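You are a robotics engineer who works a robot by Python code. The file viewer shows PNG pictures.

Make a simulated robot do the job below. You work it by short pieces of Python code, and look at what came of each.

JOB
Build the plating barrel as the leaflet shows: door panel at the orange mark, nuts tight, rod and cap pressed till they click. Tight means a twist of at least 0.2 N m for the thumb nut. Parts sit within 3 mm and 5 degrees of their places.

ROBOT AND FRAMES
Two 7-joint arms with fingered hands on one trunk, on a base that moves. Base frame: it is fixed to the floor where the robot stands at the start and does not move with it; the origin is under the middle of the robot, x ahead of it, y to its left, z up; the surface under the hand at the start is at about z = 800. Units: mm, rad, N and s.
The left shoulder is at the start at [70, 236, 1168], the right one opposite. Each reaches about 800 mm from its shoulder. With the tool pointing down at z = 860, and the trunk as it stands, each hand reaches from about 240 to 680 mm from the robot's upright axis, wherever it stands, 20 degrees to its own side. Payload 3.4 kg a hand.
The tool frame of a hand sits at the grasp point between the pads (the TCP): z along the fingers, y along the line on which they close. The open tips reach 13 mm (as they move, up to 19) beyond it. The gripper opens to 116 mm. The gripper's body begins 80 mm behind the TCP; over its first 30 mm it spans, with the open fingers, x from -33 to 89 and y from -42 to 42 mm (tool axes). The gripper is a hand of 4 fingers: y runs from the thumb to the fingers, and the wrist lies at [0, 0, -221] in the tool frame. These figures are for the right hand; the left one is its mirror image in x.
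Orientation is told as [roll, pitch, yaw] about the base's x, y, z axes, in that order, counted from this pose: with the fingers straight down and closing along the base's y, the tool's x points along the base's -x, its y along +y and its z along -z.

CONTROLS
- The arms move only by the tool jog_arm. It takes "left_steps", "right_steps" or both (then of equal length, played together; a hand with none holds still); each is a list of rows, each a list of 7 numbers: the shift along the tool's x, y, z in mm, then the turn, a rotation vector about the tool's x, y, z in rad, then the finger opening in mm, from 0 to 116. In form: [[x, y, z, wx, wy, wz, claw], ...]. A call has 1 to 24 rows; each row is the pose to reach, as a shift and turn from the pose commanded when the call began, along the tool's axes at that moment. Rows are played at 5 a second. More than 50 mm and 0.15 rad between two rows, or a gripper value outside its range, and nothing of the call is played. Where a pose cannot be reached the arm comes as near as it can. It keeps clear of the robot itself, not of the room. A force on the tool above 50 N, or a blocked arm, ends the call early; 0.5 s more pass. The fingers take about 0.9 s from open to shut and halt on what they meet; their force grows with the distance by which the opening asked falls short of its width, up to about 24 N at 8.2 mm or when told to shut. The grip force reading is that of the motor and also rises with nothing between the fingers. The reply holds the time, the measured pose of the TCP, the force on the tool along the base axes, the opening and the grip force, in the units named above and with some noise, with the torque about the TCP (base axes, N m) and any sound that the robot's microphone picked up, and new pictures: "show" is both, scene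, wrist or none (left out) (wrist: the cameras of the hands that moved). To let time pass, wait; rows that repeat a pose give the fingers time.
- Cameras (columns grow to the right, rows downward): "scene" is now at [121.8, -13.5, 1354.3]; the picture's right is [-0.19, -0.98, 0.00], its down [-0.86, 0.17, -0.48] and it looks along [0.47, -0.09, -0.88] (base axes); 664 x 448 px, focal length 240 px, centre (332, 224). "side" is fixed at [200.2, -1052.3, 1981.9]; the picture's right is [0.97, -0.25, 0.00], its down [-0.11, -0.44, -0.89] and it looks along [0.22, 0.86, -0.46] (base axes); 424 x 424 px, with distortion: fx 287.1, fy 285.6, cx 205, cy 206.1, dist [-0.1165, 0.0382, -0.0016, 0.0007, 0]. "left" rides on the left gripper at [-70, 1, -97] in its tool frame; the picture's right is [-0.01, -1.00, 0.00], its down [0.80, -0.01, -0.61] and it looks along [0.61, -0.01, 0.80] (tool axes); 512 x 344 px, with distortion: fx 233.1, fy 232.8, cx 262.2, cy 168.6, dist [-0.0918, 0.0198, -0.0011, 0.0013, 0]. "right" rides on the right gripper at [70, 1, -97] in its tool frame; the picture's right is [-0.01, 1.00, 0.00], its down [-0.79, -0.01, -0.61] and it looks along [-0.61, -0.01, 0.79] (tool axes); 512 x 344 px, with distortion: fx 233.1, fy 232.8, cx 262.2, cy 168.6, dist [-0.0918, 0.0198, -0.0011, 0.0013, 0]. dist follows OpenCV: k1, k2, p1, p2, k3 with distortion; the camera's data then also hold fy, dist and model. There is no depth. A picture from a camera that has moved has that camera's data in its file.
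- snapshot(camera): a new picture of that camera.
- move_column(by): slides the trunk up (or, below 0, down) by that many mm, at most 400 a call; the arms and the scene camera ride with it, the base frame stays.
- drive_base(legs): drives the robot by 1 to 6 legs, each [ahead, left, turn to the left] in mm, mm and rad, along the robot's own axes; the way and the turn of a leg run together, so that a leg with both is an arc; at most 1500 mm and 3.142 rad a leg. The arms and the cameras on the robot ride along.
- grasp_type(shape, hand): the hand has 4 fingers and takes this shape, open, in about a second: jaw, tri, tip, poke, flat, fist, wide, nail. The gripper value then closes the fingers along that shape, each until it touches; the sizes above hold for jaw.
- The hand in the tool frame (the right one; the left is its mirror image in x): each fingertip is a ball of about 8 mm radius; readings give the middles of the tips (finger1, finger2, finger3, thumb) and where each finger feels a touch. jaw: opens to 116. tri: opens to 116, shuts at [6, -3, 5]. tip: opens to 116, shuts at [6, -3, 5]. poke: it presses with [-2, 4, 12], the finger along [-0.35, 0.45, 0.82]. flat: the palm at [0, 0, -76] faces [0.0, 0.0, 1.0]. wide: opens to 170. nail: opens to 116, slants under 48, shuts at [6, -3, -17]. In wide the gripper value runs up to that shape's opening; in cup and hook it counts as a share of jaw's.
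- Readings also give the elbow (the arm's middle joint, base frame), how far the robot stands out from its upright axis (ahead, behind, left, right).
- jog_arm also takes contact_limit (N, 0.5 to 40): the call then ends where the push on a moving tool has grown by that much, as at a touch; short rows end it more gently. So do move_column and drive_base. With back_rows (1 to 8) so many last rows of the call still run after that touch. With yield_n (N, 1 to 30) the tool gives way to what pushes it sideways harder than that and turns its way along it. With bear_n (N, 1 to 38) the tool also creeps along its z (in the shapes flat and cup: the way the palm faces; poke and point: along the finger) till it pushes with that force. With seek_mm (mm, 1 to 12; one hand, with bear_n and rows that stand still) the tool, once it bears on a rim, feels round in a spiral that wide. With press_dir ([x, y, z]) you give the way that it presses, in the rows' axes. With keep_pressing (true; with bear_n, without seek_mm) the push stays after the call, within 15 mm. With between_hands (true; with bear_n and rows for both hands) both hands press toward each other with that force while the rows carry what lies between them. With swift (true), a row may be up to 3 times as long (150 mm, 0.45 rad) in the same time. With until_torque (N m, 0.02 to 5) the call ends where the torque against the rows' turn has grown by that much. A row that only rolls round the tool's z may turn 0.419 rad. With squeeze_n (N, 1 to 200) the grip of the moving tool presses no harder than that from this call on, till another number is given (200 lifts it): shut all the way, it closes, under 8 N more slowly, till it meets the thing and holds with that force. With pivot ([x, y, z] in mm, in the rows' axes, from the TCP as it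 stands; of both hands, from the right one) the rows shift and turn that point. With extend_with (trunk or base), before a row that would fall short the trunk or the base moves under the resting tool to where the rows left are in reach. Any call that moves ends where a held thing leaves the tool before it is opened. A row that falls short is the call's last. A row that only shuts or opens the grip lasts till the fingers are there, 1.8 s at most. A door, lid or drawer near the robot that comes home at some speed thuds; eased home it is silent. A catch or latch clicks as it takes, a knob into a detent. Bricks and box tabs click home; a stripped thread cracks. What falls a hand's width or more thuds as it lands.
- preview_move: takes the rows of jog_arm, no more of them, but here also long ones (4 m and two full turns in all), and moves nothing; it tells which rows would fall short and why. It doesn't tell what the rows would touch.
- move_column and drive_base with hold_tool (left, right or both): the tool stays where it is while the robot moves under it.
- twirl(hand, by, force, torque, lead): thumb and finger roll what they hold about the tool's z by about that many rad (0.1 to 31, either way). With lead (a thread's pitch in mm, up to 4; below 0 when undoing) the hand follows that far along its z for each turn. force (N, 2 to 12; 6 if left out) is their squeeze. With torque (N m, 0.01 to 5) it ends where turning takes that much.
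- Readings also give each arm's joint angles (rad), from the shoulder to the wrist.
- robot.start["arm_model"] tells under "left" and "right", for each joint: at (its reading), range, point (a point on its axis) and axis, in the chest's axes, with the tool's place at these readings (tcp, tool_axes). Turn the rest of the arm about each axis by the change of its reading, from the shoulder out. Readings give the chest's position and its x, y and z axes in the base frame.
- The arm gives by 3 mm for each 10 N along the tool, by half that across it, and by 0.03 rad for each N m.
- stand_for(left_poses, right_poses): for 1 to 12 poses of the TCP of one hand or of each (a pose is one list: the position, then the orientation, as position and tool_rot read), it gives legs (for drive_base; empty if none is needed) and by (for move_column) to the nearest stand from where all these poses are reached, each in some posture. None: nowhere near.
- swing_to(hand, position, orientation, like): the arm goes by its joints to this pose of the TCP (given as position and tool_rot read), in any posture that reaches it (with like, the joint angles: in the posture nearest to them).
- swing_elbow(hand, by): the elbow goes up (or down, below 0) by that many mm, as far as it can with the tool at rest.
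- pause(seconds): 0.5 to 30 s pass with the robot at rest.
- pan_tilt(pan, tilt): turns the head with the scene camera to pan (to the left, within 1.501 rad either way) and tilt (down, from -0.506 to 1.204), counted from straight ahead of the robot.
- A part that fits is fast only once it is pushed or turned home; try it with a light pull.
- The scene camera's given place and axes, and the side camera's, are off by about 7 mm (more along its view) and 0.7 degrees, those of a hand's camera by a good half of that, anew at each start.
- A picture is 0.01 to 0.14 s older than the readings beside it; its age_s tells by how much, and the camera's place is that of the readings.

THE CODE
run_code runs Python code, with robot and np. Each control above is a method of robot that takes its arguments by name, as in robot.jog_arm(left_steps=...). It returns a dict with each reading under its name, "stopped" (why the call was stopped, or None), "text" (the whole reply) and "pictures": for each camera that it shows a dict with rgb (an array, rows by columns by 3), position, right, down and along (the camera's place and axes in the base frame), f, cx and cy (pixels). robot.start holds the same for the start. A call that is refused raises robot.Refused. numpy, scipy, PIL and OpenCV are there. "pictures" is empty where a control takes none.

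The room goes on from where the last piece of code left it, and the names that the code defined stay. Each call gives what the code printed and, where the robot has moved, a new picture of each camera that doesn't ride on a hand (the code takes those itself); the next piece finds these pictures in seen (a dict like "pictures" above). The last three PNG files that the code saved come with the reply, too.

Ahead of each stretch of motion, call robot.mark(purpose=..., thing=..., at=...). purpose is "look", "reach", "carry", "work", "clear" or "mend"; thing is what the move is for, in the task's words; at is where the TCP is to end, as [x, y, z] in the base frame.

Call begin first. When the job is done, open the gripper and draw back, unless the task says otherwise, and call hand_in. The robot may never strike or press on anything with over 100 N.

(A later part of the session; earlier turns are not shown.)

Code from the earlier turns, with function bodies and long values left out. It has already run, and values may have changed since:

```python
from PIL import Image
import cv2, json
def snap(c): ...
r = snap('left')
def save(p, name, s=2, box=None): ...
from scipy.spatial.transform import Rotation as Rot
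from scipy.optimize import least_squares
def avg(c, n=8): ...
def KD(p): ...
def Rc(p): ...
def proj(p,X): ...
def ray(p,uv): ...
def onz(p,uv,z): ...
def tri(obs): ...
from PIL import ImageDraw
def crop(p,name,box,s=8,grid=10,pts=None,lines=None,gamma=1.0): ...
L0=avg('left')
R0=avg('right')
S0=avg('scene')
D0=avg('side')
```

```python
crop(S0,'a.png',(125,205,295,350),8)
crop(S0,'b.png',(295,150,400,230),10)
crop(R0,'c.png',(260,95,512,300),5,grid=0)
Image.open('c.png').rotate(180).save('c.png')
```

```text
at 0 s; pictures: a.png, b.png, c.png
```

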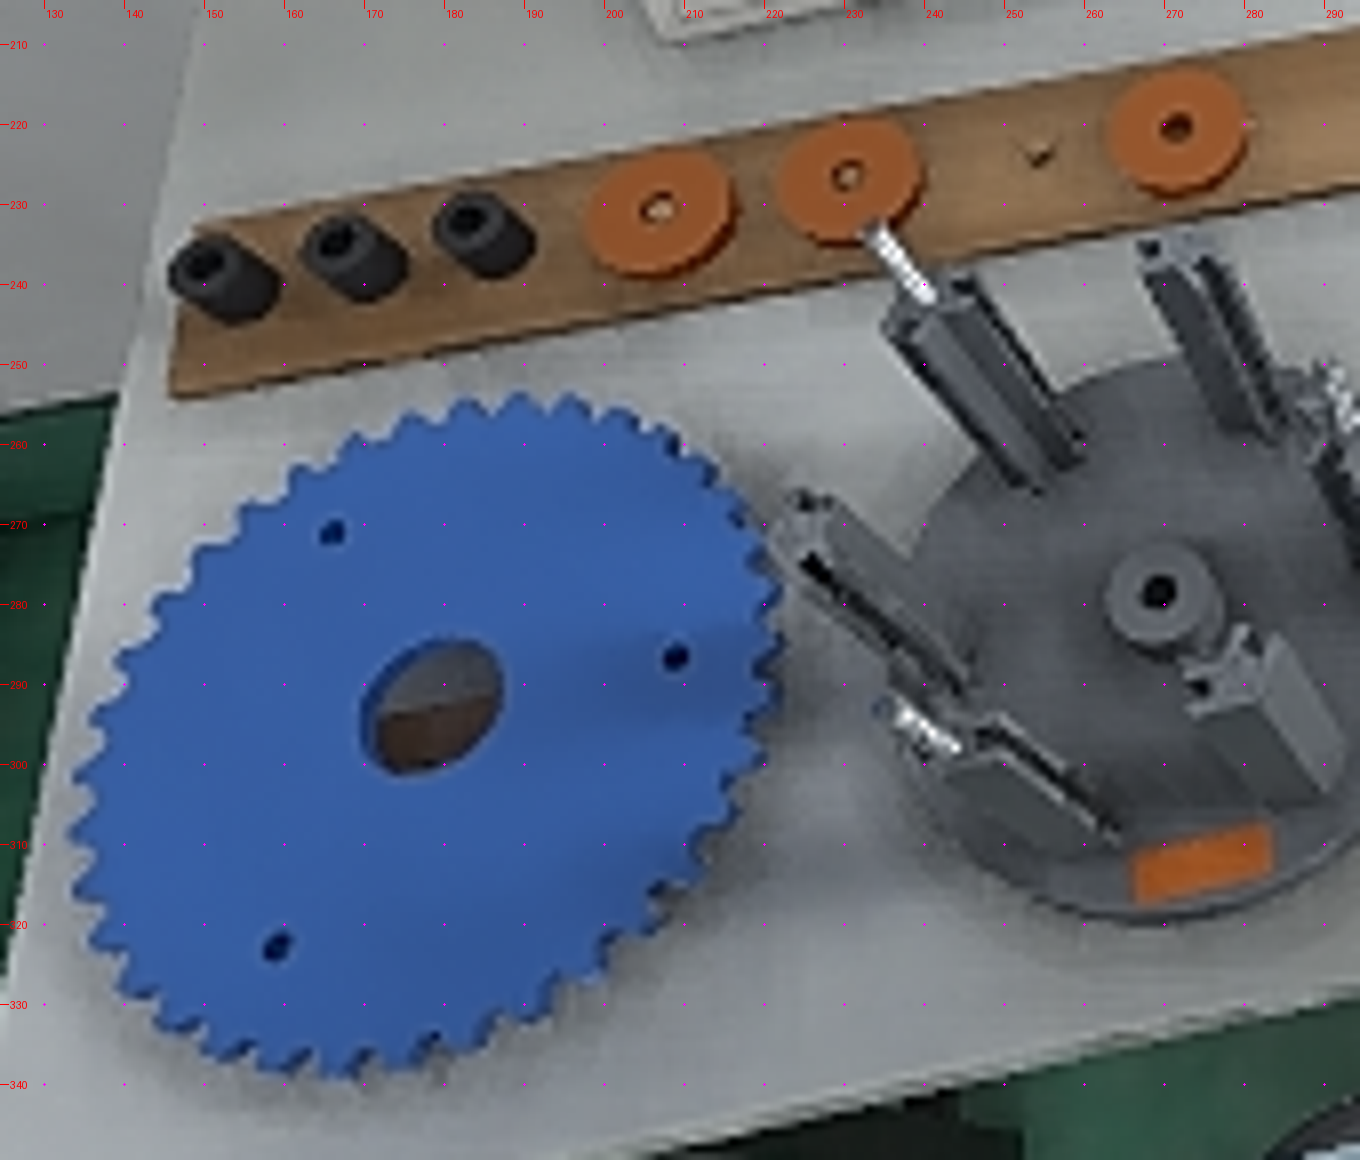

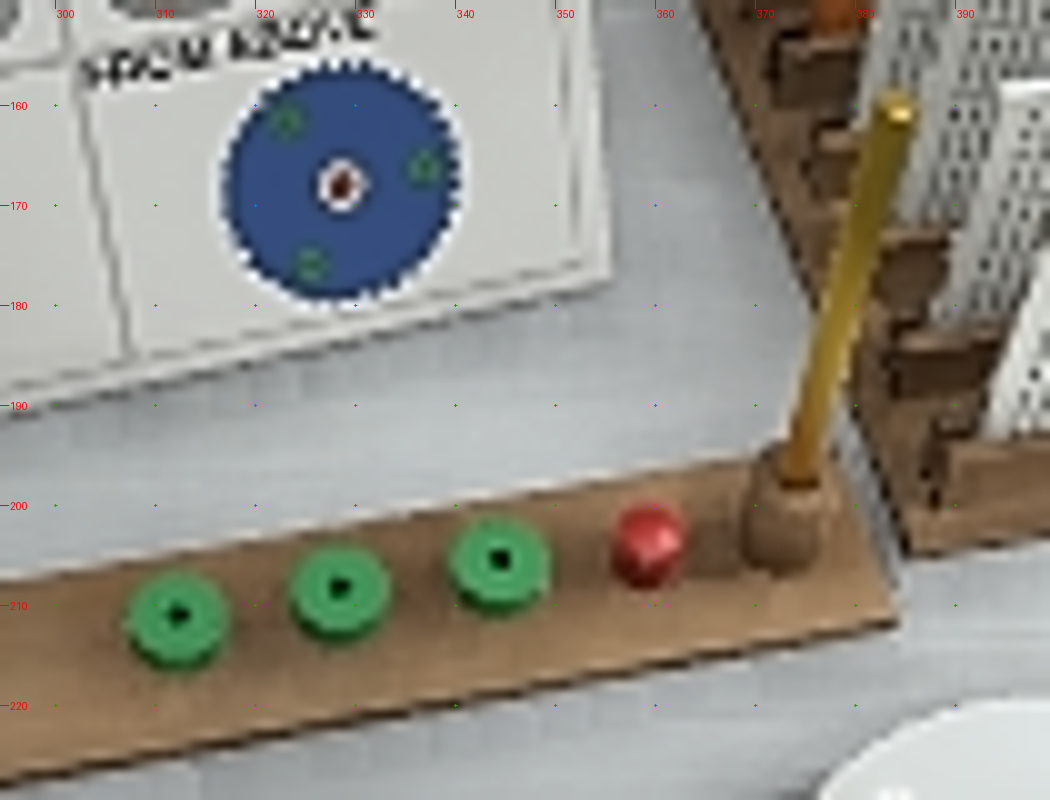

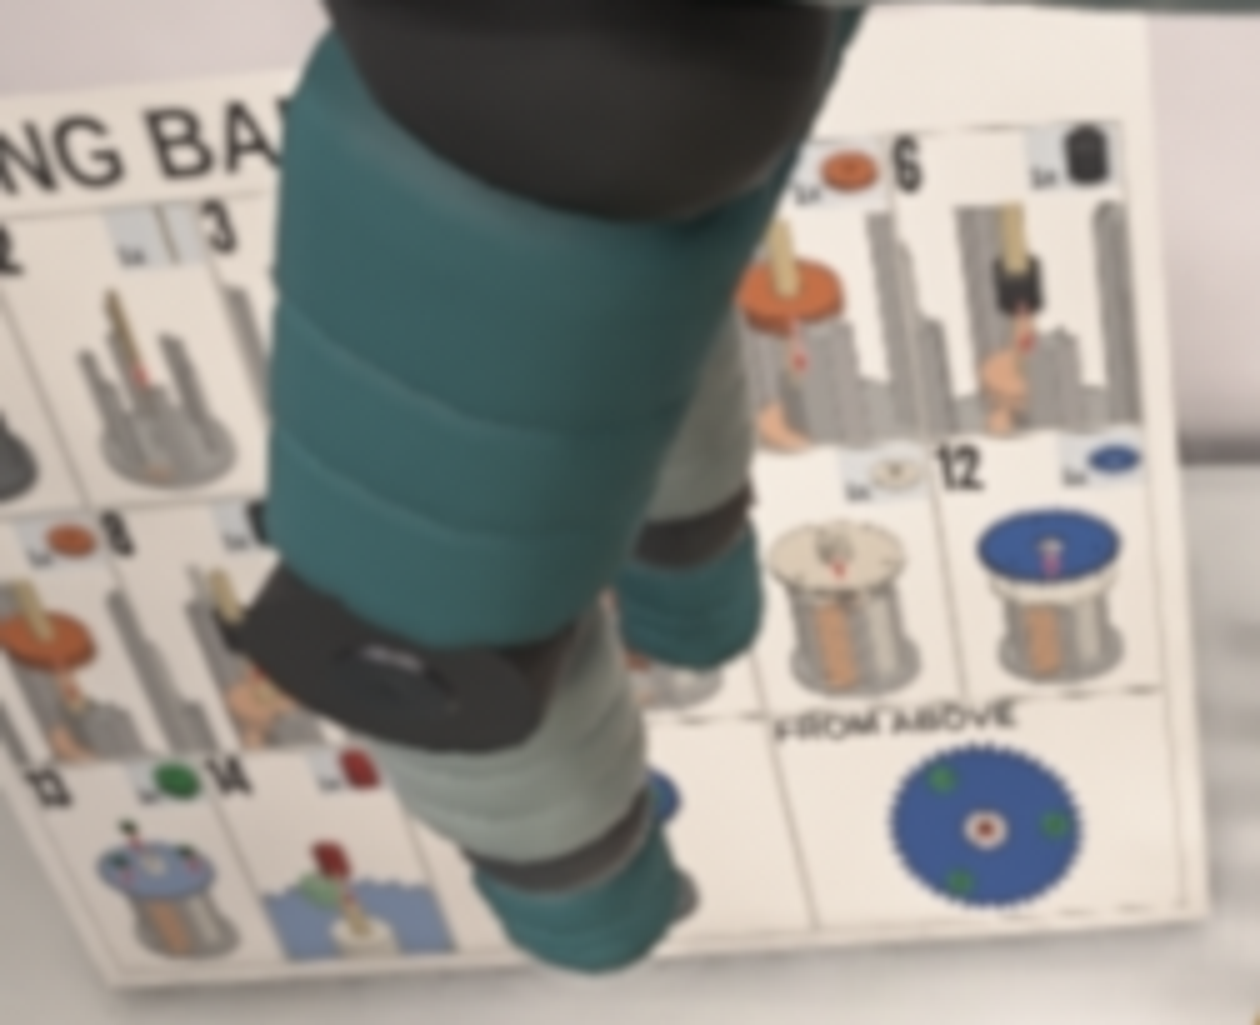

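```python
def dark(p,uv,r=3.0,it=3,sign=1):
    g=p['rgb'].astype(float).mean(2)*sign
    u,v=uv
    for _ in range(it):
        ys,xs=np.mgrid[int(v-r-2):int(v+r+3),int(u-r-2):int(u+r+3)]
        rr=np.hypot(xs-u,ys-v); G=g[ys,xs]
        bg=np.percentile(G[(rr>r-0.7)&(rr<r+1)],30)
        w=np.clip(bg-G,0,None)*(rr<=r+.3)
        u,v=(w*xs).sum()/w.sum(),(w*ys).sum()/w.sum()
    return (round(u,2),round(v,2))
crop(L0,'a.png',(140,100,250,200),9)
crop(R0,'b.png',(400,30,512,90),9)
P={}
P['sp1']=[(S0,(150.0,237.5)),(L0,(129.2,75.3))]
P['sp2']=[(S0,(166.6,234.6)),(L0,(152.2,74.5))]
P['sp3']=[(S0,(182.6,232.0)),(L0,(175.8,74.0))]
P['d1']=[(S0,(206.9,230.5)),(L0,(209.6,72.0))]
P['d2']=[(S0,(230.5,226.4)),(L0,(246.1,72.0))]
P['d3']=[(S0,dark(S0,(271.5,220.4))),(L0,dark(L0,(311.2,75.5),4.5)),(R0,dark(R0,(425.3,59.5),4.5))]
P['n1']=[(S0,dark(S0,(312.4,210.9),2.3)),(L0,dark(L0,(378.8,77.2))),(R0,dark(R0,(362.7,60.8)))]
P['n2']=[(S0,dark(S0,(328.5,208.1),2.3)),(L0,dark(L0,(404.4,78.5))),(R0,dark(R0,(335.7,60.5)))]
P['n3']=[(S0,dark(S0,(344.5,205.4),2.3)),(L0,dark(L0,(429.4,80))),(R0,dark(R0,(308.2,60.3)))]
P['rod']=[(S0,(384.3,160.3)),(R0,(255.5,93.5))]
P['hub']=[(S0,dark(S0,(269.4,278.5),3.3)),(L0,dark(L0,(294.4,163),3.5))]
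P['g1']=[(S0,dark(S0,(166,271))),(L0,dark(L0,(171,129)))]
P['g2']=[(S0,dark(S0,(209,286.6))),(L0,dark(L0,(226,155)))]
P['g3']=[(S0,dark(S0,(159,322.9))),(L0,dark(L0,(182.5,176.5)))]
P['w1']=[(S0,dark(S0,(384,230.4))),(L0,dark(L0,(448.3,134)))]
P['w2']=[(S0,dark(S0,(429.3,243.3))),(L0,dark(L0,(477.8,159)))]
P['wc']=[(S0,dark(S0,(406.9,243.8),3.8)),(L0,dark(L0,(457.2,165.7),4))]
P['stA']=[(S0,(233.6,233.0)),(L0,(283.2,185.3))]
P['stB']=[(S0,(235,293)),(L0,(280.7,234.3))]
P['stC']=[(S0,(290,250.5)),(L0,(345.5,211.3))]
P['trayR1']=[(S0,(384.3,211.5)),(L0,(471.8,96.8)),(R0,(240.7,38.3))]
P['trayL1']=[(S0,(145.6,253.8)),(L0,(128.6,88.8))]
P['trayL2']=[(S0,(148.7,232.8)),(L0,(118.3,53))]
P['p1a']=[(S0,(400.2,170)),(R0,(213,89.5))]
P['p1b']=[(S0,(419.3,167)),(R0,(173.5,90.5))]
P['p2a']=[(S0,(394.6,158)),(R0,(216,117))]
P['p3a']=[(S0,(390,147.3)),(R0,(219.3,141.7))]
P['p4a']=[(S0,(385.3,137.3)),(R0,(222.3,163))]
P['p5a']=[(S0,(381,129)),(R0,(224.3,179.5))]
P['p5b']=[(S0,(398.6,126.8)),(R0,(194.3,180))]
P['p6a']=[(S0,(376.7,119)),(R0,(227.3,199))]
P['p6b']=[(S0,(393.5,117)),(R0,(199,199.3))]
for k,o in P.items():
    X,e=tri(o); print(k,X,e)
```

```text
sp1 [453.61 366.2  818.58] [array([ 4.62, -0.23]), array([-5.55,  1.83])]
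sp2 [454.08 326.77 819.67] [array([ 4.5 , -0.44]), array([-5.57,  1.95])]
sp3 [454.11 288.01 820.67] [array([ 4.55, -0.71]), array([-5.82,  2.15])]
d1 [454.07 235.08 810.77] [array([ 3.92, -0.99]), array([-5.33,  2.05])]
d2 [454.47 176.25 812.99] [array([ 3.62, -1.34]), array([-5.38,  2.11])]
d3 [453.42  70.55 810.28] [array([ 4.25, -1.35]), array([-4.63, -0.44]), array([ 3.45, -1.14])]
n1 [457.03 -36.81 819.13] [array([ 3.95, -1.61]), array([-4.4 , -0.72]), array([ 3.64, -1.05])]
n2 [457.06 -79.87 819.89] [array([ 3.89, -1.71]), array([-4.28, -0.8 ]), array([ 3.73, -1.04])]
n3 [ 457.21 -122.91  820.78] [array([ 3.8 , -1.69]), array([-4.01, -0.83]), array([ 3.8 , -0.91])]
rod [ 467.96 -203.33  951.92] [array([1.89, 1.07]), array([3.35, 2.92])]
hub [293.43  85.79 834.89] [array([ 3.18, -1.65]), array([-3.73,  1.23])]
g1 [357.26 315.39 821.31] [array([ 4.58, -0.71]), array([-4.5 ,  1.81])]
g2 [302.5  217.84 824.26] [array([ 4.07, -1.24]), array([-3.93,  1.61])]
g3 [245.87 314.75 822.43] [array([ 4.88, -1.13]), array([-3.64,  1.68])]
w1 [ 362.29 -194.56  832.06] [array([ 1.83, -2.04]), array([-4.26,  0.6 ])]
w2 [ 308.21 -289.14  832.92] [array([ 1.6 , -1.83]), array([-3.51,  0.21])]
wc [ 308.07 -226.82  855.8 ] [array([ 1.7 , -1.87]), array([-3.56,  0.25])]
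stA [348.34 118.9  961.1 ] [array([ 3.55, -1.29]), array([-4.54,  1.57])]
stB [238.74 116.14 959.69] [array([ 4.62, -1.82]), array([-4.12,  1.61])]
stC [296.55  22.18 959.72] [array([ 3.26, -2.06]), array([-4.49,  0.95])]
trayR1 [ 427.59 -226.21  806.87] [array([ 3.82, -1.95]), array([-3.96, -0.46]), array([ 3.84, -0.57])]
trayL1 [423.86 387.52 794.88] [array([ 4.35, -0.29]), array([-4.76,  1.61])]
trayL2 [483.54 388.78 793.88] [array([ 4.74, -0.19]), array([-5.97,  1.81])]
p1a [ 481.71 -261.2   893.02] [array([2.06, 0.65]), array([3.48, 2.1 ])]
p1b [ 480.42 -311.96  895.9 ] [array([2.92, 0.26]), array([5.16, 1.87])]
p2a [ 524.24 -262.17  889.64] [array([2.27, 0.94]), array([3.68, 2.46])]
p3a [ 570.74 -265.15  881.32] [array([1.73, 0.99]), array([2.65, 2.13])]
p4a [ 620.05 -268.12  871.37] [array([1.32, 1.03]), array([1.9, 1.9])]
p5a [ 669.28 -272.08  858.28] [array([1.1, 1.1]), array([1.51, 1.84])]
p5b [ 675.72 -332.26  851.77] [array([1.58, 1.  ]), array([2.24, 1.82])]
p6a [ 729.79 -275.71  847.92] [array([0.34, 0.52]), array([0.43, 0.77])]
p6b [ 753.07 -344.48  826.59] [array([0.7 , 0.74]), array([0.91, 1.13])]
at 0 s; pictures: a.png, b.png
```

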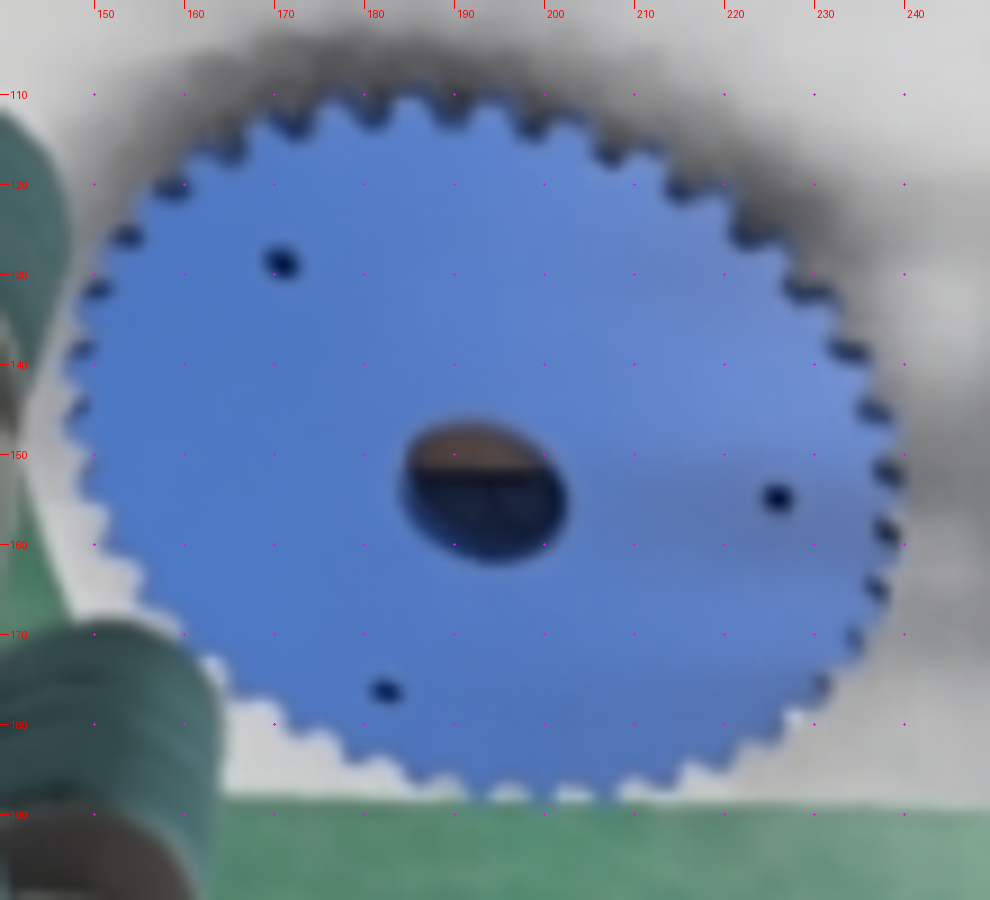

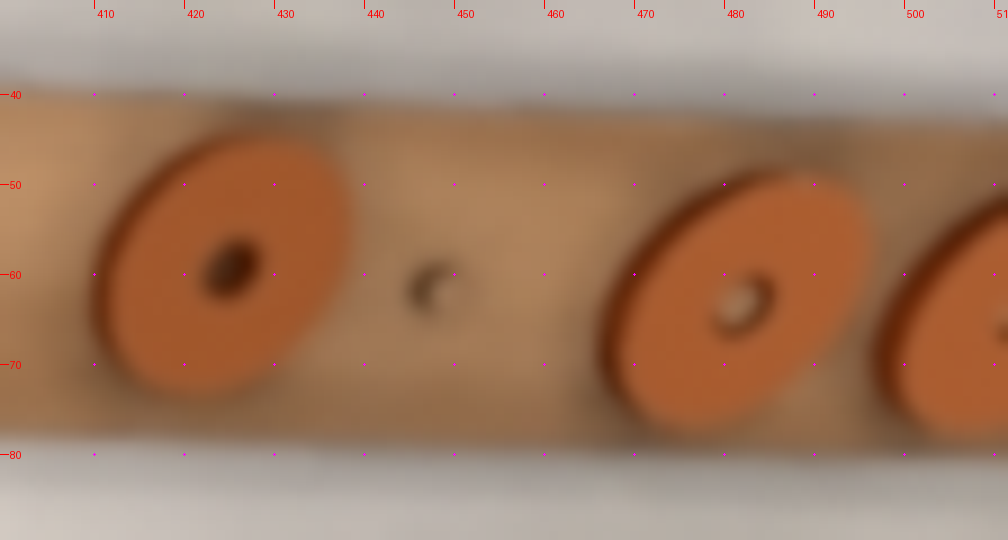

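```python
R_DOWN=np.diag([-1.,1,-1])
def rpy2R(rpy): return Rot.from_euler('xyz',rpy).as_matrix()@R_DOWN
def R2rpy(R): return Rot.from_matrix(R@R_DOWN.T).as_euler('xyz')
st=robot.start
def tips(r,h):
    R=rpy2R(r[h+'_tool_rot']); return np.array(r[h+'_position'])+np.array(r[h+'_fingertips'])@R.T
def ballcirc(p,c,r=8):
    d=c-p['position']; D=np.linalg.norm(d); d=d/D
    a=np.cross(d,[0,0,1.]); a/=np.linalg.norm(a); b=np.cross(d,a)
    t=np.linspace(0,2*np.pi,40)
    return proj(p,c-d*r*r/D+r*np.sqrt(1-r*r/D/D)*(np.cos(t)[:,None]*a+np.sin(t)[:,None]*b))
TL=tips(st,'left');TR=tips(st,'right')
print(TL,TR)
a=crop(S0,'a.png',(110,95,250,155),9,lines=[ballcirc(S0,c) for c in TL])
b=crop(S0,'a.png',(340,80,480,140),9,lines=[ballcirc(S0,c) for c in TR])
def vcat(ims,name):
    W=max(i.width for i in ims);H=sum(i.height for i in ims); o=Image.new('RGB',(W,H));y=0
    for i in ims:o.paste(i,(0,y));y+=i.height
    o.save(name); return o
def hcat(ims,name):
    W=sum(i.width for i in ims);H=max(i.height for i in ims); o=Image.new('RGB',(W,H));x=0
    for i in ims:o.paste(i,(x,0));x+=i.width
    o.save(name); return o
vcat([a,b],'a.png')
crop(L0,'b.png',(80,90,440,230),4,lines=[ballcirc(L0,c) for c in TL])
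crop(R0,'c.png',(80,90,440,230),4,lines=[ballcirc(R0,c) for c in TR])
```

```text
[[ 506.59  210.1  1092.6 ]
 [ 469.39  209.89 1092.27]
 [ 469.59   77.49 1092.3 ]
 [ 506.99   78.6  1092.73]] [[ 428.79 -133.71 1097.97]
 [ 467.29 -134.61 1098.39]
 [ 466.19 -266.01 1098.53]
 [ 427.89 -266.11 1098.71]]
at 0 s; pictures: a.png, b.png, c.png
```

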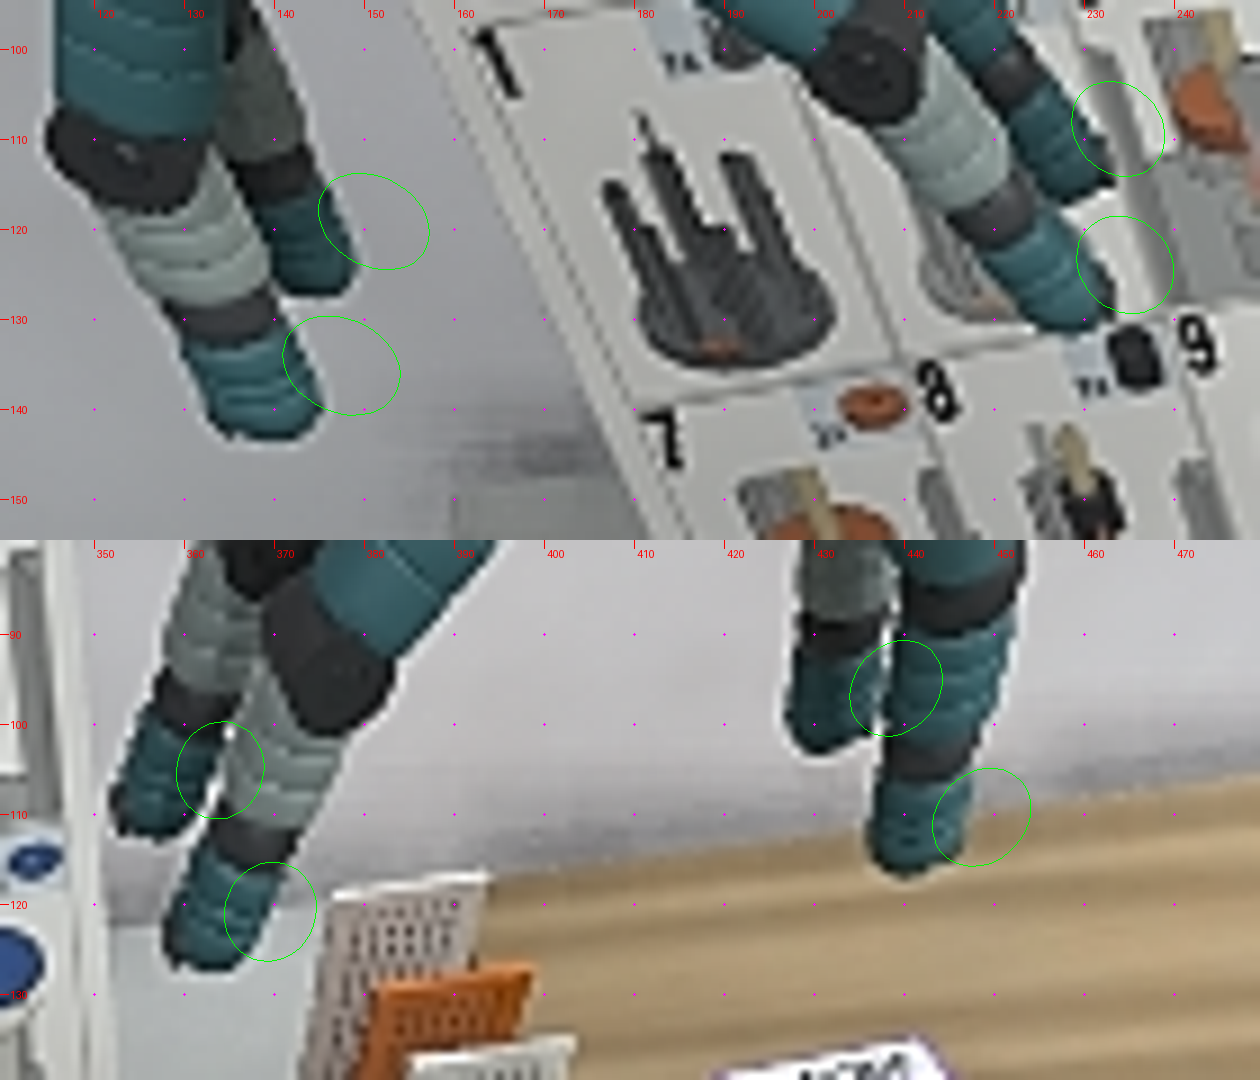

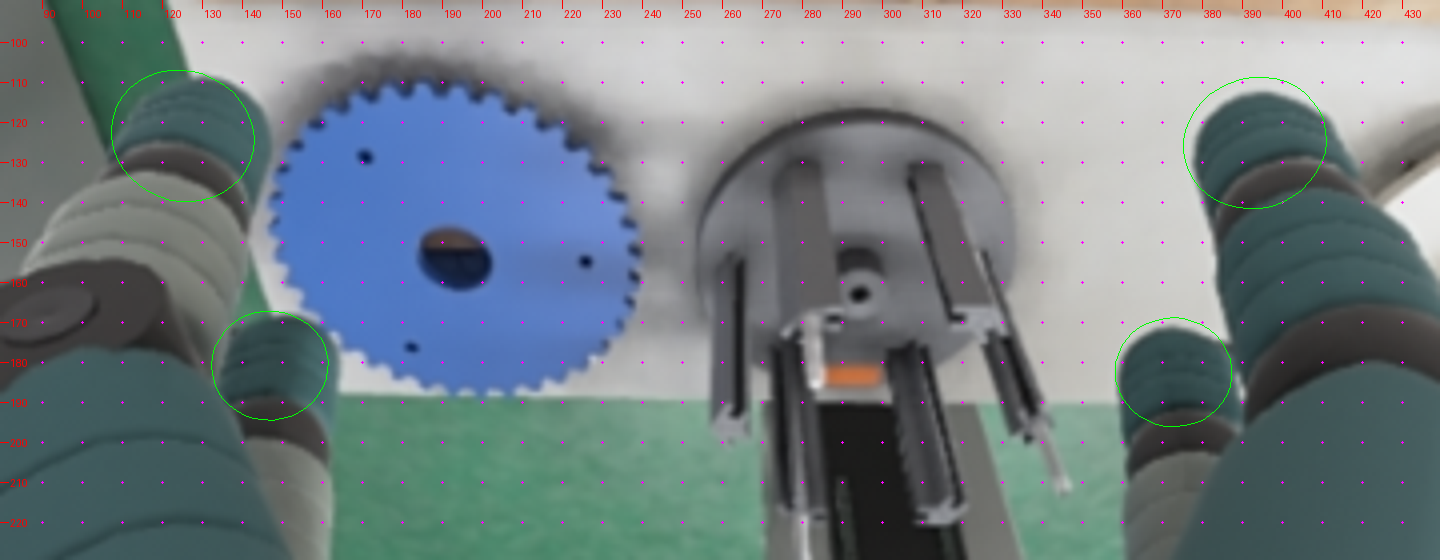

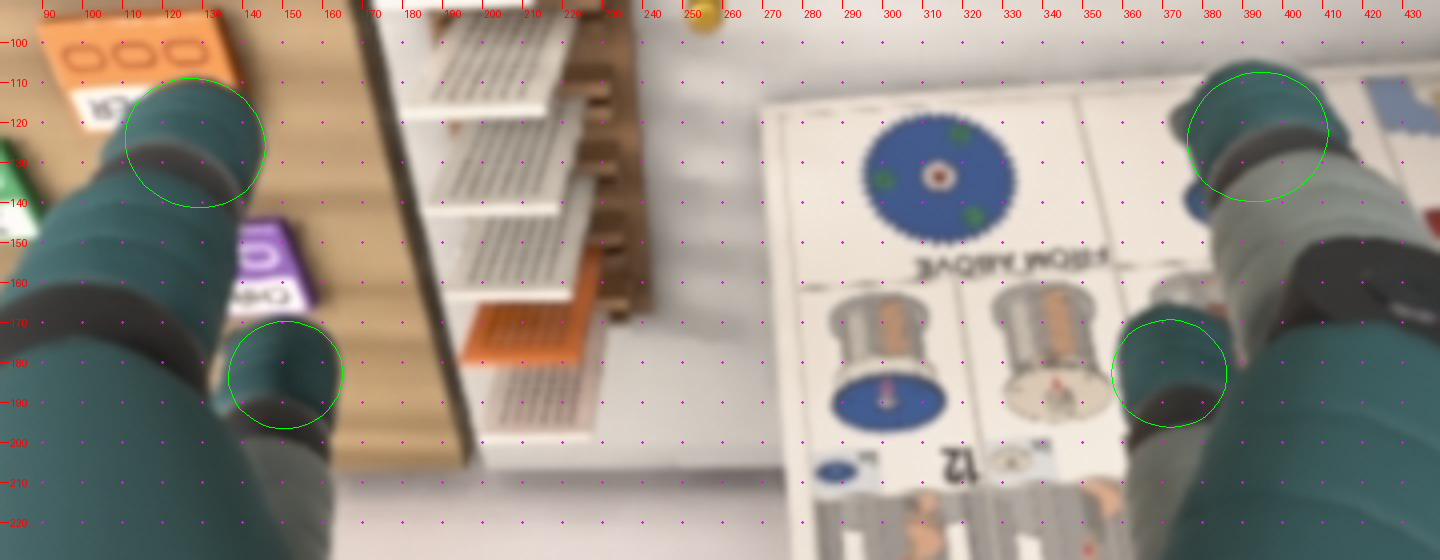

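```python
for p,n in ((S0,'scene'),(L0,'left'),(R0,'right'),(D0,'side')): p['cam']=n
CAL={n:np.zeros(6) for n in ['scene','left','right']}
def cor(p,cal=None,extra=None):
    c=(cal or CAL).get(p['cam'],np.zeros(6))
    if extra is not None: c=c+extra
    R=Rc(p); q=dict(p)
    q['position']=p['position']+R.T@c[:3]
    R2=Rot.from_rotvec(c[3:]).as_matrix()@R
    q['right'],q['down'],q['along']=R2
    return q
NOM={'right':np.array([[19,66,5],[-19,66,5],[-19,-66,5],[19,-66,5.]])}
NOM['left']=NOM['right']*[-1,1,1]
def w(r,h,t): return np.array(r[h+'_position'])+np.array(t)@rpy2R(r[h+'_tool_rot']).T
TLn=w(st,'left',NOM['left']);TRn=w(st,'right',NOM['right'])
CTRL=[]  # (pic, X, uv, sigma)
for X,uv in zip(TLn,[(142.7,122.2),(138.5,138.3),(227.5,126.3),(227.5,111.7)]): CTRL.append((S0,X,uv,1.0))
for X,uv in zip(TRn,[(363,122),(357,107.3),(431.3,98.2),(440.7,111.7)]): CTRL.append((S0,X,uv,1.0))
for X,uv in zip(TLn,[(129,125),(149.5,182),(373,184.5),(394.5,128)]): CTRL.append((L0,X,uv,1.8))
for X,uv in zip(TRn,[(393,121),(371.5,179.5),(149.5,183),(127,125)]): CTRL.append((R0,X,uv,1.8))
P['d2'].append((R0,(481.8,63.6)))
SAMEZ=[['sp1','sp2','sp3'],['d1','d2','d3'],['n1','n2','n3'],['g1','g2','g3'],['w1','w2'],['stA','stB','stC'],['trayR1','trayL1','trayL2'],['p1a','p1b','p2a','p3a','p4a','p5a','p5b','p6a','p6b']]
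SIG={k:0.5 for k in P}
for k in ['d3','n1','n2','n3','hub','g1','g2','g3','w1','w2','wc']: SIG[k]=0.25
EXTRA=[]
def BA(verbose=True):
    global XYZ
    keys=list(P); cams=['scene','left','right']
    pics=[]
    for k in keys:
        for p,_ in P[k]:
            if not any(p is q for q in pics): pics.append(p)
    for p,*_ in CTRL:
        if not any(p is q for q in pics): pics.append(p)
    pid={id(p):i for i,p in enumerate(pics)}
    x0=np.concatenate([np.concatenate([CAL[c] for c in cams]),np.zeros(6*len(pics))]+[tri([(cor(p),uv) for p,uv in P[k]])[0] for k in keys])
    n0=18+6*len(pics)
    by={i:([],[],[]) for i in range(len(pics))}
    for j,k in enumerate(keys):
        for p,uv in P[k]:
            b=by[pid[id(p)]]; b[0].append(j); b[1].append(uv); b[2].append(SIG.get(k,0.4))
    def f(x,rep=False):
        cal={c:x[6*i:6*i+6] for i,c in enumerate(cams)}
        X=x[n0:].reshape(-1,3); res=[]
        cp=[cor(p,cal,x[18+6*i:24+6*i]) for i,p in enumerate(pics)]
        for i,(js,uvs,sg) in by.items():
            if js:
                e=proj(cp[i],X[js])-np.array(uvs); res.append((e/np.array(sg)[:,None]).ravel())
                if rep:
                    for j,ee in zip(js,e):
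                        if np.abs(ee).max()>2*SIG.get(keys[j],.4): print('  res',keys[j],pics[i]['cam'],i,ee)
        for p,Xc,uv,s in CTRL:
            e=proj(cp[pid[id(p)]],Xc)[0]-uv; res.append(e/s)
            if rep and np.abs(e).max()>1.5*s: print('  ctrl',p['cam'],e)
        res.append(cal['scene']/np.array([6,6,9,.012,.012,.012]))
        for c in cams[1:]: res.append(cal[c]/np.array([3,3,4,.007,.007,.007]))
        res.append((x[18:n0].reshape(-1,6)/np.array([.25,.25,.25,.001,.001,.001])).ravel())
        D=dict(zip(keys,X))
        for g in SAMEZ:
            z=np.array([D[k][2] for k in g if k in D]); res.append((z-z.mean())/0.3)
        for fn in EXTRA: res.append(np.atleast_1d(fn(D)))
        return np.concatenate(res)
    s=least_squares(f,x0,x_scale='jac',loss='soft_l1',f_scale=2)
    for i,c in enumerate(cams): CAL[c]=s.x[6*i:6*i+6].copy()
    XYZ=dict(zip(keys,s.x[n0:].reshape(-1,3)))
    cov=np.linalg.inv(s.jac.T@s.jac); sd=np.sqrt(np.diag(cov))
    if verbose:
        f(s.x,True); print('cost',s.cost,len(s.fun)-len(s.x))
        for i,c in enumerate(cams): print(c,CAL[c][:3],np.degrees(CAL[c][3:]),'sd',sd[6*i:6*i+3],np.degrees(sd[6*i+3:6*i+6]))
        for j,k in enumerate(keys): print(k,XYZ[k],sd[n0+3*j:n0+3*j+3])
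BA()
```

```text
cost 15.840475110016516 105
scene [4.36 2.72 3.05] [-0.93 -0.73 -0.57] sd [1.83 1.95 1.18] [0.26 0.19 0.15]
left [-0.64 -1.24 -1.41] [0.1  0.2  0.29] sd [0.67 0.76 0.69] [0.24 0.14 0.17]
right [-0.81  1.5   0.13] [-0.17 -0.39 -0.36] sd [0.78 0.82 0.85] [0.26 0.18 0.17]
sp1 [459.05 354.46 827.65] [1.56 1.6  1.75]
sp2 [459.47 316.57 827.64] [1.5  1.44 1.75]
sp3 [459.48 278.97 827.62] [1.45 1.3  1.75]
d1 [459.18 227.94 815.26] [1.44 1.14 1.53]
d2 [459.2  169.89 815.21] [1.33 0.95 1.54]
d3 [455.5   66.75 815.3 ] [1.19 0.65 1.49]
n1 [458.73 -39.96 822.21] [1.18 0.64 1.29]
n2 [458.67 -82.95 822.22] [1.2  0.66 1.29]
n3 [ 458.68 -125.98  822.23] [1.24 0.71 1.3 ]
rod [ 458.62 -205.06  971.25] [1.26 0.71 2.34]
hub [297.55  80.98 835.04] [1.23 0.79 1.55]
g1 [364.08 306.7  827.34] [1.42 1.17 1.51]
g2 [308.63 211.84 827.33] [1.36 0.94 1.51]
g3 [253.95 306.9  827.35] [1.58 1.25 1.53]
w1 [ 363.82 -203.2   827.51] [1.33 1.02 1.65]
w2 [ 308.51 -298.84  827.56] [1.5  1.31 1.68]
wc [ 308.62 -235.1   851.58] [1.33 1.15 1.67]
stA [351.59 114.18 959.51] [1.11 0.77 1.2 ]
stB [242.42 111.96 959.38] [1.21 1.07 1.22]
stC [298.68  17.21 959.31] [1.16 0.92 1.21]
trayR1 [ 428.95 -229.85  806.1 ] [1.47 1.14 1.7 ]
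trayL1 [430.21 374.57 806.04] [1.69 1.77 1.72]
trayL2 [488.28 374.74 806.05] [1.65 1.8  1.72]
p1a [ 471.37 -259.02  916.03] [1.43 1.11 2.37]
p1b [ 471.1  -308.56  916.01] [1.5  1.44 2.37]
p2a [ 508.73 -259.52  916.05] [1.7  1.12 2.37]
p3a [ 546.58 -259.73  916.05] [2.01 1.17 2.38]
p4a [ 583.9  -259.61  916.04] [2.34 1.21 2.38]
p5a [ 616.6  -259.7   916.02] [2.65 1.28 2.38]
p5b [ 616.58 -308.51  916.03] [2.72 1.57 2.38]
p6a [ 659.59 -259.69  916.03] [3.06 1.33 2.38]
p6b [ 659.46 -308.59  916.02] [3.16 1.63 2.38]
at 0 s; pictures: none, as the robot has not moved
```

```python
s0,l0,r0=cor(S0),cor(L0),cor(R0)
C0=np.array([297.6,81.1])
def pol(X): d=X[:2]-C0; return np.round([np.hypot(*d),np.degrees(np.arctan2(d[1],d[0])),X[2]],1)
for n,o in dict(g330=[(s0,(268.2,235.5)),(l0,(318.7,169))],gA=[(s0,(244.8,240.3)),(l0,(287.8,169))],gA2=[(s0,(237.7,245.3)),(l0,(277.3,173))],g90=[(s0,(225,267)),(l0,(263.2,193))],
   rodhold=[(s0,(374.2,197)),(l0,(479.5,85.5))],cap=[(s0,(359.6,203)),(l0,(452.7,81.3)),(r0,(281.5,60.5))],mark=[(s0,(274.7,312.2)),(l0,(292,183.5))]).items():
    X,e=tri(o); print(n,X,e,pol(X))
def circ(c,r,z,n=60):
    t=np.linspace(0,2*np.pi,n); return np.c_[c[0]+r*np.cos(t),c[1]+r*np.sin(t),np.full(n,z)]
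M=[circ(C0,81,808),circ(C0,15,835),circ(C0,5,835),circ((308.9,275.1),90,827.3),circ((308.9,275.1),17,827.3),circ((308.6,-235.1),81,827.5),circ((308.6,-235.1),16,851.6),circ((308.6,-235.1),5.5,851.6)]
for k in ['d1','d2','d3']: M+=[circ(XYZ[k],23,815.2),circ(XYZ[k],5.5,815.2)]
for k in ['sp1','sp2','sp3']: M+=[circ(XYZ[k],11,827.6),circ(XYZ[k],5.5,827.6),circ(XYZ[k],11,806)]
for k in ['n1','n2','n3']: M+=[circ(XYZ[k],14,822.2)]
M+=[circ(XYZ['rod'],4.5,971),circ(XYZ['rod'],4.5,836)]
crop(s0,'a.png',(125,190,445,345),5,grid=0,lines=[proj(s0,m) for m in M])
crop(l0,'b.png',(110,45,510,245),4,grid=0,lines=[proj(l0,m) for m in M])
crop(D0,'c.png',(145,230,285,380),8,grid=10)
```

```text
g330 [353.36  59.6  925.42] [array([-0.32,  0.17]), array([ 0.47, -0.12])] [ 59.8 -21.1 925.4]
gA [352.34 104.94 925.1 ] [array([-0.27,  0.11]), array([ 0.36, -0.11])] [ 59.7  23.5 925.1]
gA2 [344.46 119.32 924.62] [array([-0.56,  0.21]), array([ 0.69, -0.22])] [ 60.5  39.2 924.6]
g90 [304.35 140.89 926.23] [array([ 0.2 , -0.07]), array([-0.21,  0.08])] [ 60.2  83.6 926.2]
rodhold [ 458.75 -204.63  837.24] [array([-0.15,  0.19]), array([ 0.5 , -0.09])] [328.  -60.6 837.2]
cap [ 458.62 -167.28  821.86] [array([ 0.04, -0.06]), array([-0.08, -0.02]), array([ 0.02, -0.07])] [296.  -57.  821.9]
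mark [229.32  78.46 816.64] [array([ 0.38, -0.21]), array([-0.38,  0.12])] [  68.3 -177.8  816.6]
at 0 s; pictures: a.png, b.png, c.png
```

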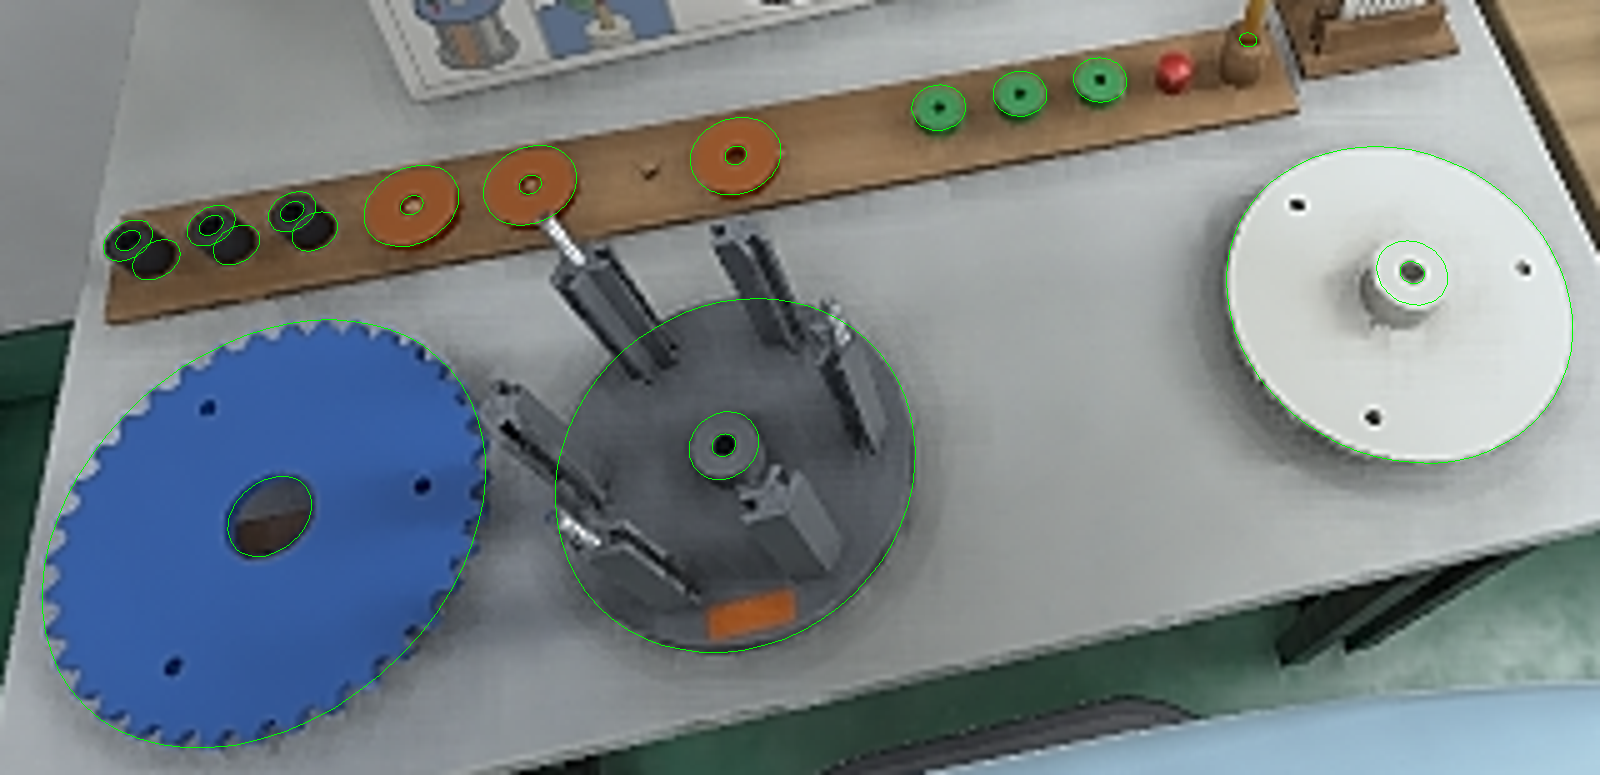

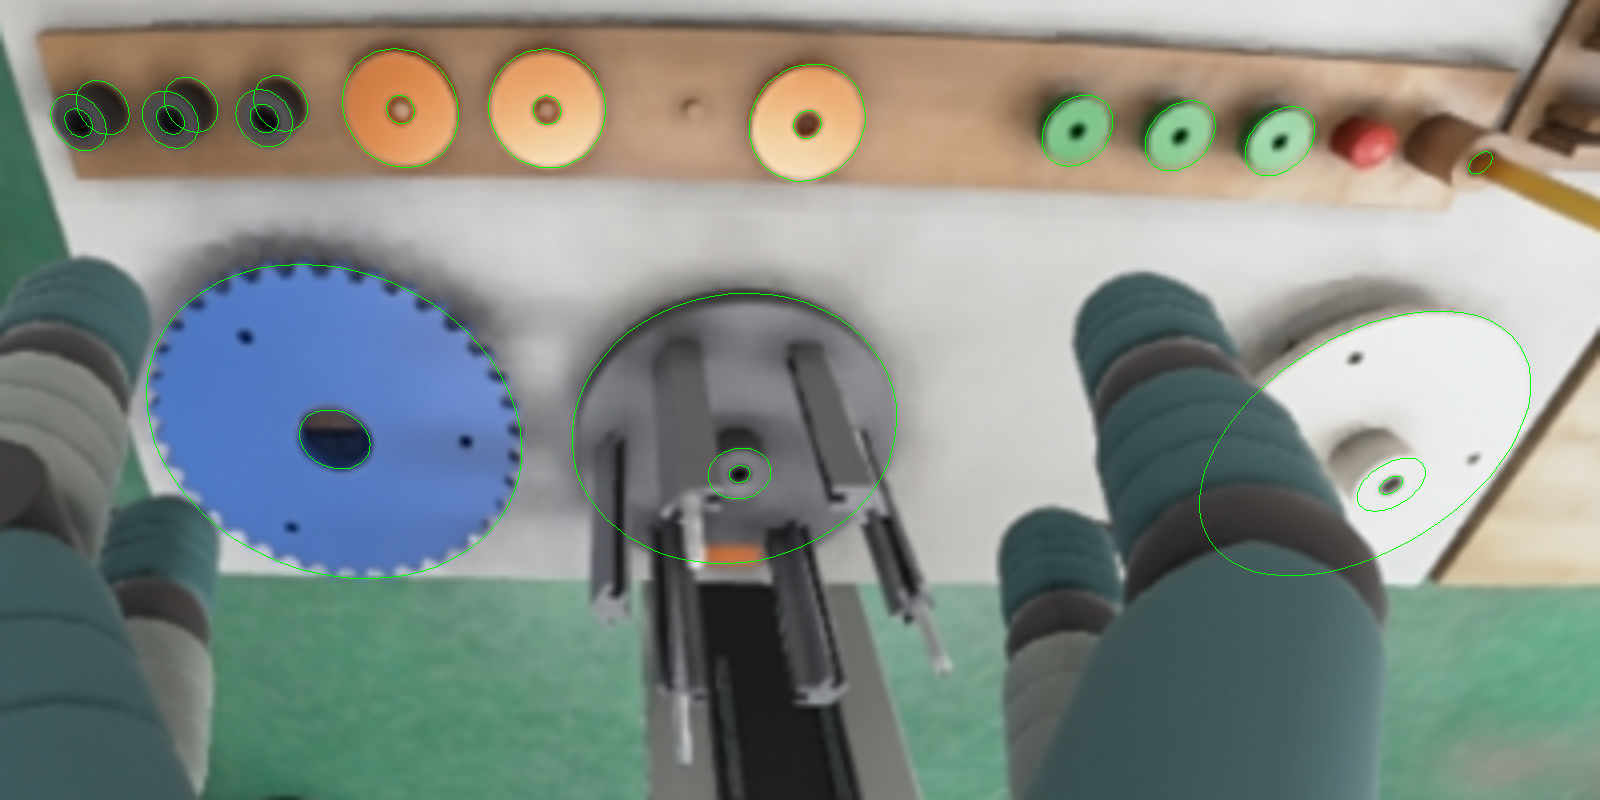

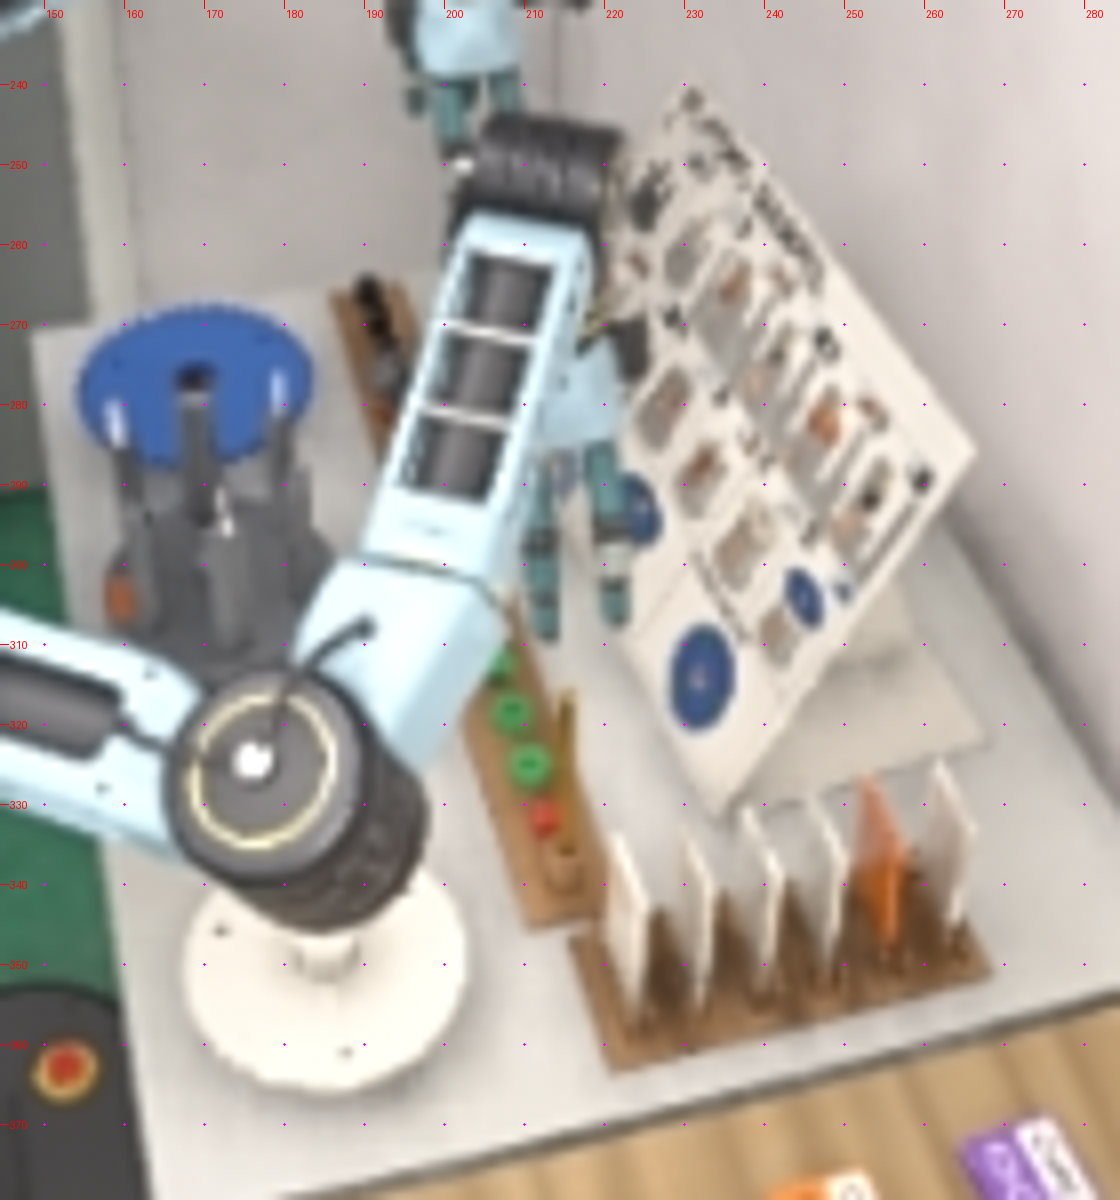

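```python
def Ryaw(deg): return Rot.from_euler('z',deg,degrees=True).as_matrix()@R_DOWN
CMD={h:[np.array(st[h+'_position'],float),rpy2R(st[h+'_tool_rot']),116.] for h in ('left','right')}
LAST=st
def rel(h,p,R,g,base=None):
    p0,R0_,_=base or CMD[h]
    return list(R0_.T@(np.array(p,float)-p0))+list(Rot.from_matrix(R0_.T@R).as_rotvec())+[float(g)]
def prev(h,poses):
    rows=[rel(h,p[:3],Ryaw(p[3]),50) for p in poses]
    r=robot.preview_move(**{h+'_steps':rows}); return r
r=prev('right',[(458.6,-205,1010,45),(458.6,-205,950,45),(458.6,-205,1000,45),(297.6,81,1010,90),(297.6,81,950,90)]); print(r['text']); print(r.keys())
for x in (471,546,584,620,660):
    print(x,prev('right',[(x,-284,1000,90),(x,-284,912,90)])['text'])
for a in range(0,360,60):
    c=C0+55.4*np.array([np.cos(np.radians(a)),np.sin(np.radians(a))]); yaw=(a+90)%180
    print(a,yaw,prev('right',[(400,-100,1080,90),(*c,1075,yaw),(*c,940,yaw)])['text'])
print(prev('left',[(455,67,900,0),(455,67,816,0),(455,67,1000,0),(297.6,81,1000,0),(297.6,81,915,0)])['text'])
print(prev('left',[(459,354,900,0),(459,354,820,0)])['text'])
def pose(p): return [*p[:3],*R2rpy(Ryaw(p[3]))]
RP=[pose(p) for p in [(660,-284,912,90),(660,-284,1000,90),(242,81,1075,90),(242,81,940,90),(270,129,1075,30),(270,129,940,30),(270,33,940,150),(325,129,940,150),(308,-235,845,90)]]
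LP=[pose(p) for p in [(459,354,820,0),(297,81,915,0),(297,81,1000,0),(455,67,816,0)]]
print(robot.stand_for(left_poses=LP,right_poses=RP))
```

```text
every row is in reach
right fingertips at the last pose, as now bent (base frame): [[231.0, 63.0, 946.0], [231.0, 101.0, 946.0], [363.0, 101.0, 946.0], [363.0, 63.0, 946.0]]
dict_keys(['stopped', 'text', 'every row is in reach', 'right fingertips at the last pose, as now bent (base frame)', 'pictures'])
471 every row is in reach
right fingertips at the last pose, as now bent (base frame): [[404.0, -302.0, 908.0], [404.0, -264.0, 908.0], [536.0, -264.0, 908.0], [536.0, -302.0, 908.0]]
546 every row is in reach
right fingertips at the last pose, as now bent (base frame): [[479.0, -302.0, 908.0], [479.0, -264.0, 908.0], [611.0, -264.0, 908.0], [611.0, -302.0, 908.0]]
584 every row is in reach
right fingertips at the last pose, as now bent (base frame): [[517.0, -302.0, 908.0], [517.0, -264.0, 908.0], [649.0, -264.0, 908.0], [649.0, -302.0, 908.0]]
620 every row is in reach
right fingertips at the last pose, as now bent (base frame): [[553.0, -302.0, 908.0], [553.0, -264.0, 908.0], [685.0, -264.0, 908.0], [685.0, -302.0, 908.0]]
660 right hand would fall short: row 1, 2 (row 1: the arm is stretched; short by 16.0 mm and 0.087 rad; no clear posture reaches the last pose from here; it does with the base 100.0 mm ahead and 0.0 to the left; it does with the tool turned by [0.0, -0.262, 0.0] rad about the base axes; with extend_with the robot looks for a place from which the rows are in reach)
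right fingertips at the last pose, as now bent (base frame): [[593.0, -302.0, 908.0], [593.0, -264.0, 908.0], [725.0, -264.0, 908.0], [725.0, -302.0, 908.0]]
0 90 every row is in reach
right fingertips at the last pose, as now bent (base frame): [[286.0, 63.0, 936.0], [286.0, 101.0, 936.0], [418.0, 101.0, 936.0], [418.0, 63.0, 936.0]]
60 150 every row is in reach
right fingertips at the last pose, as now bent (base frame): [[308.0, 63.0, 936.0], [275.0, 82.0, 936.0], [341.0, 196.0, 936.0], [374.0, 177.0, 936.0]]
120 30 every row is in reach
right fingertips at the last pose, as now bent (base frame): [[220.0, 177.0, 936.0], [253.0, 196.0, 936.0], [319.0, 82.0, 936.0], [286.0, 63.0, 936.0]]
180 90 every row is in reach
right fingertips at the last pose, as now bent (base frame): [[176.0, 63.0, 936.0], [176.0, 101.0, 936.0], [308.0, 101.0, 936.0], [308.0, 63.0, 936.0]]
240 150 every row is in reach
right fingertips at the last pose, as now bent (base frame): [[253.0, -33.0, 936.0], [220.0, -14.0, 936.0], [286.0, 101.0, 936.0], [319.0, 82.0, 936.0]]
300 30 every row is in reach
right fingertips at the last pose, as now bent (base frame): [[275.0, 82.0, 936.0], [308.0, 101.0, 936.0], [374.0, -14.0, 936.0], [341.0, -33.0, 936.0]]
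every row is in reach
left fingertips at the last pose, as now bent (base frame): [[316.0, 147.0, 910.0], [278.0, 147.0, 910.0], [278.0, 15.0, 910.0], [316.0, 15.0, 910.0]]
every row is in reach
left fingertips at the last pose, as now bent (base frame): [[478.0, 421.0, 816.0], [440.0, 420.0, 816.0], [440.0, 288.0, 816.0], [478.0, 289.0, 816.0]]
{'stopped': None, 'text': 'legs: [[75.0, 0.0, 0.0], [0.0, 0.0, 0.262]]\nby: 200.0', 'legs': [[75.0, 0.0, 0.0], [0.0, 0.0, 0.262]], 'by': 200.0, 'pictures': {}}
at 0 s; pictures: scene, side
```

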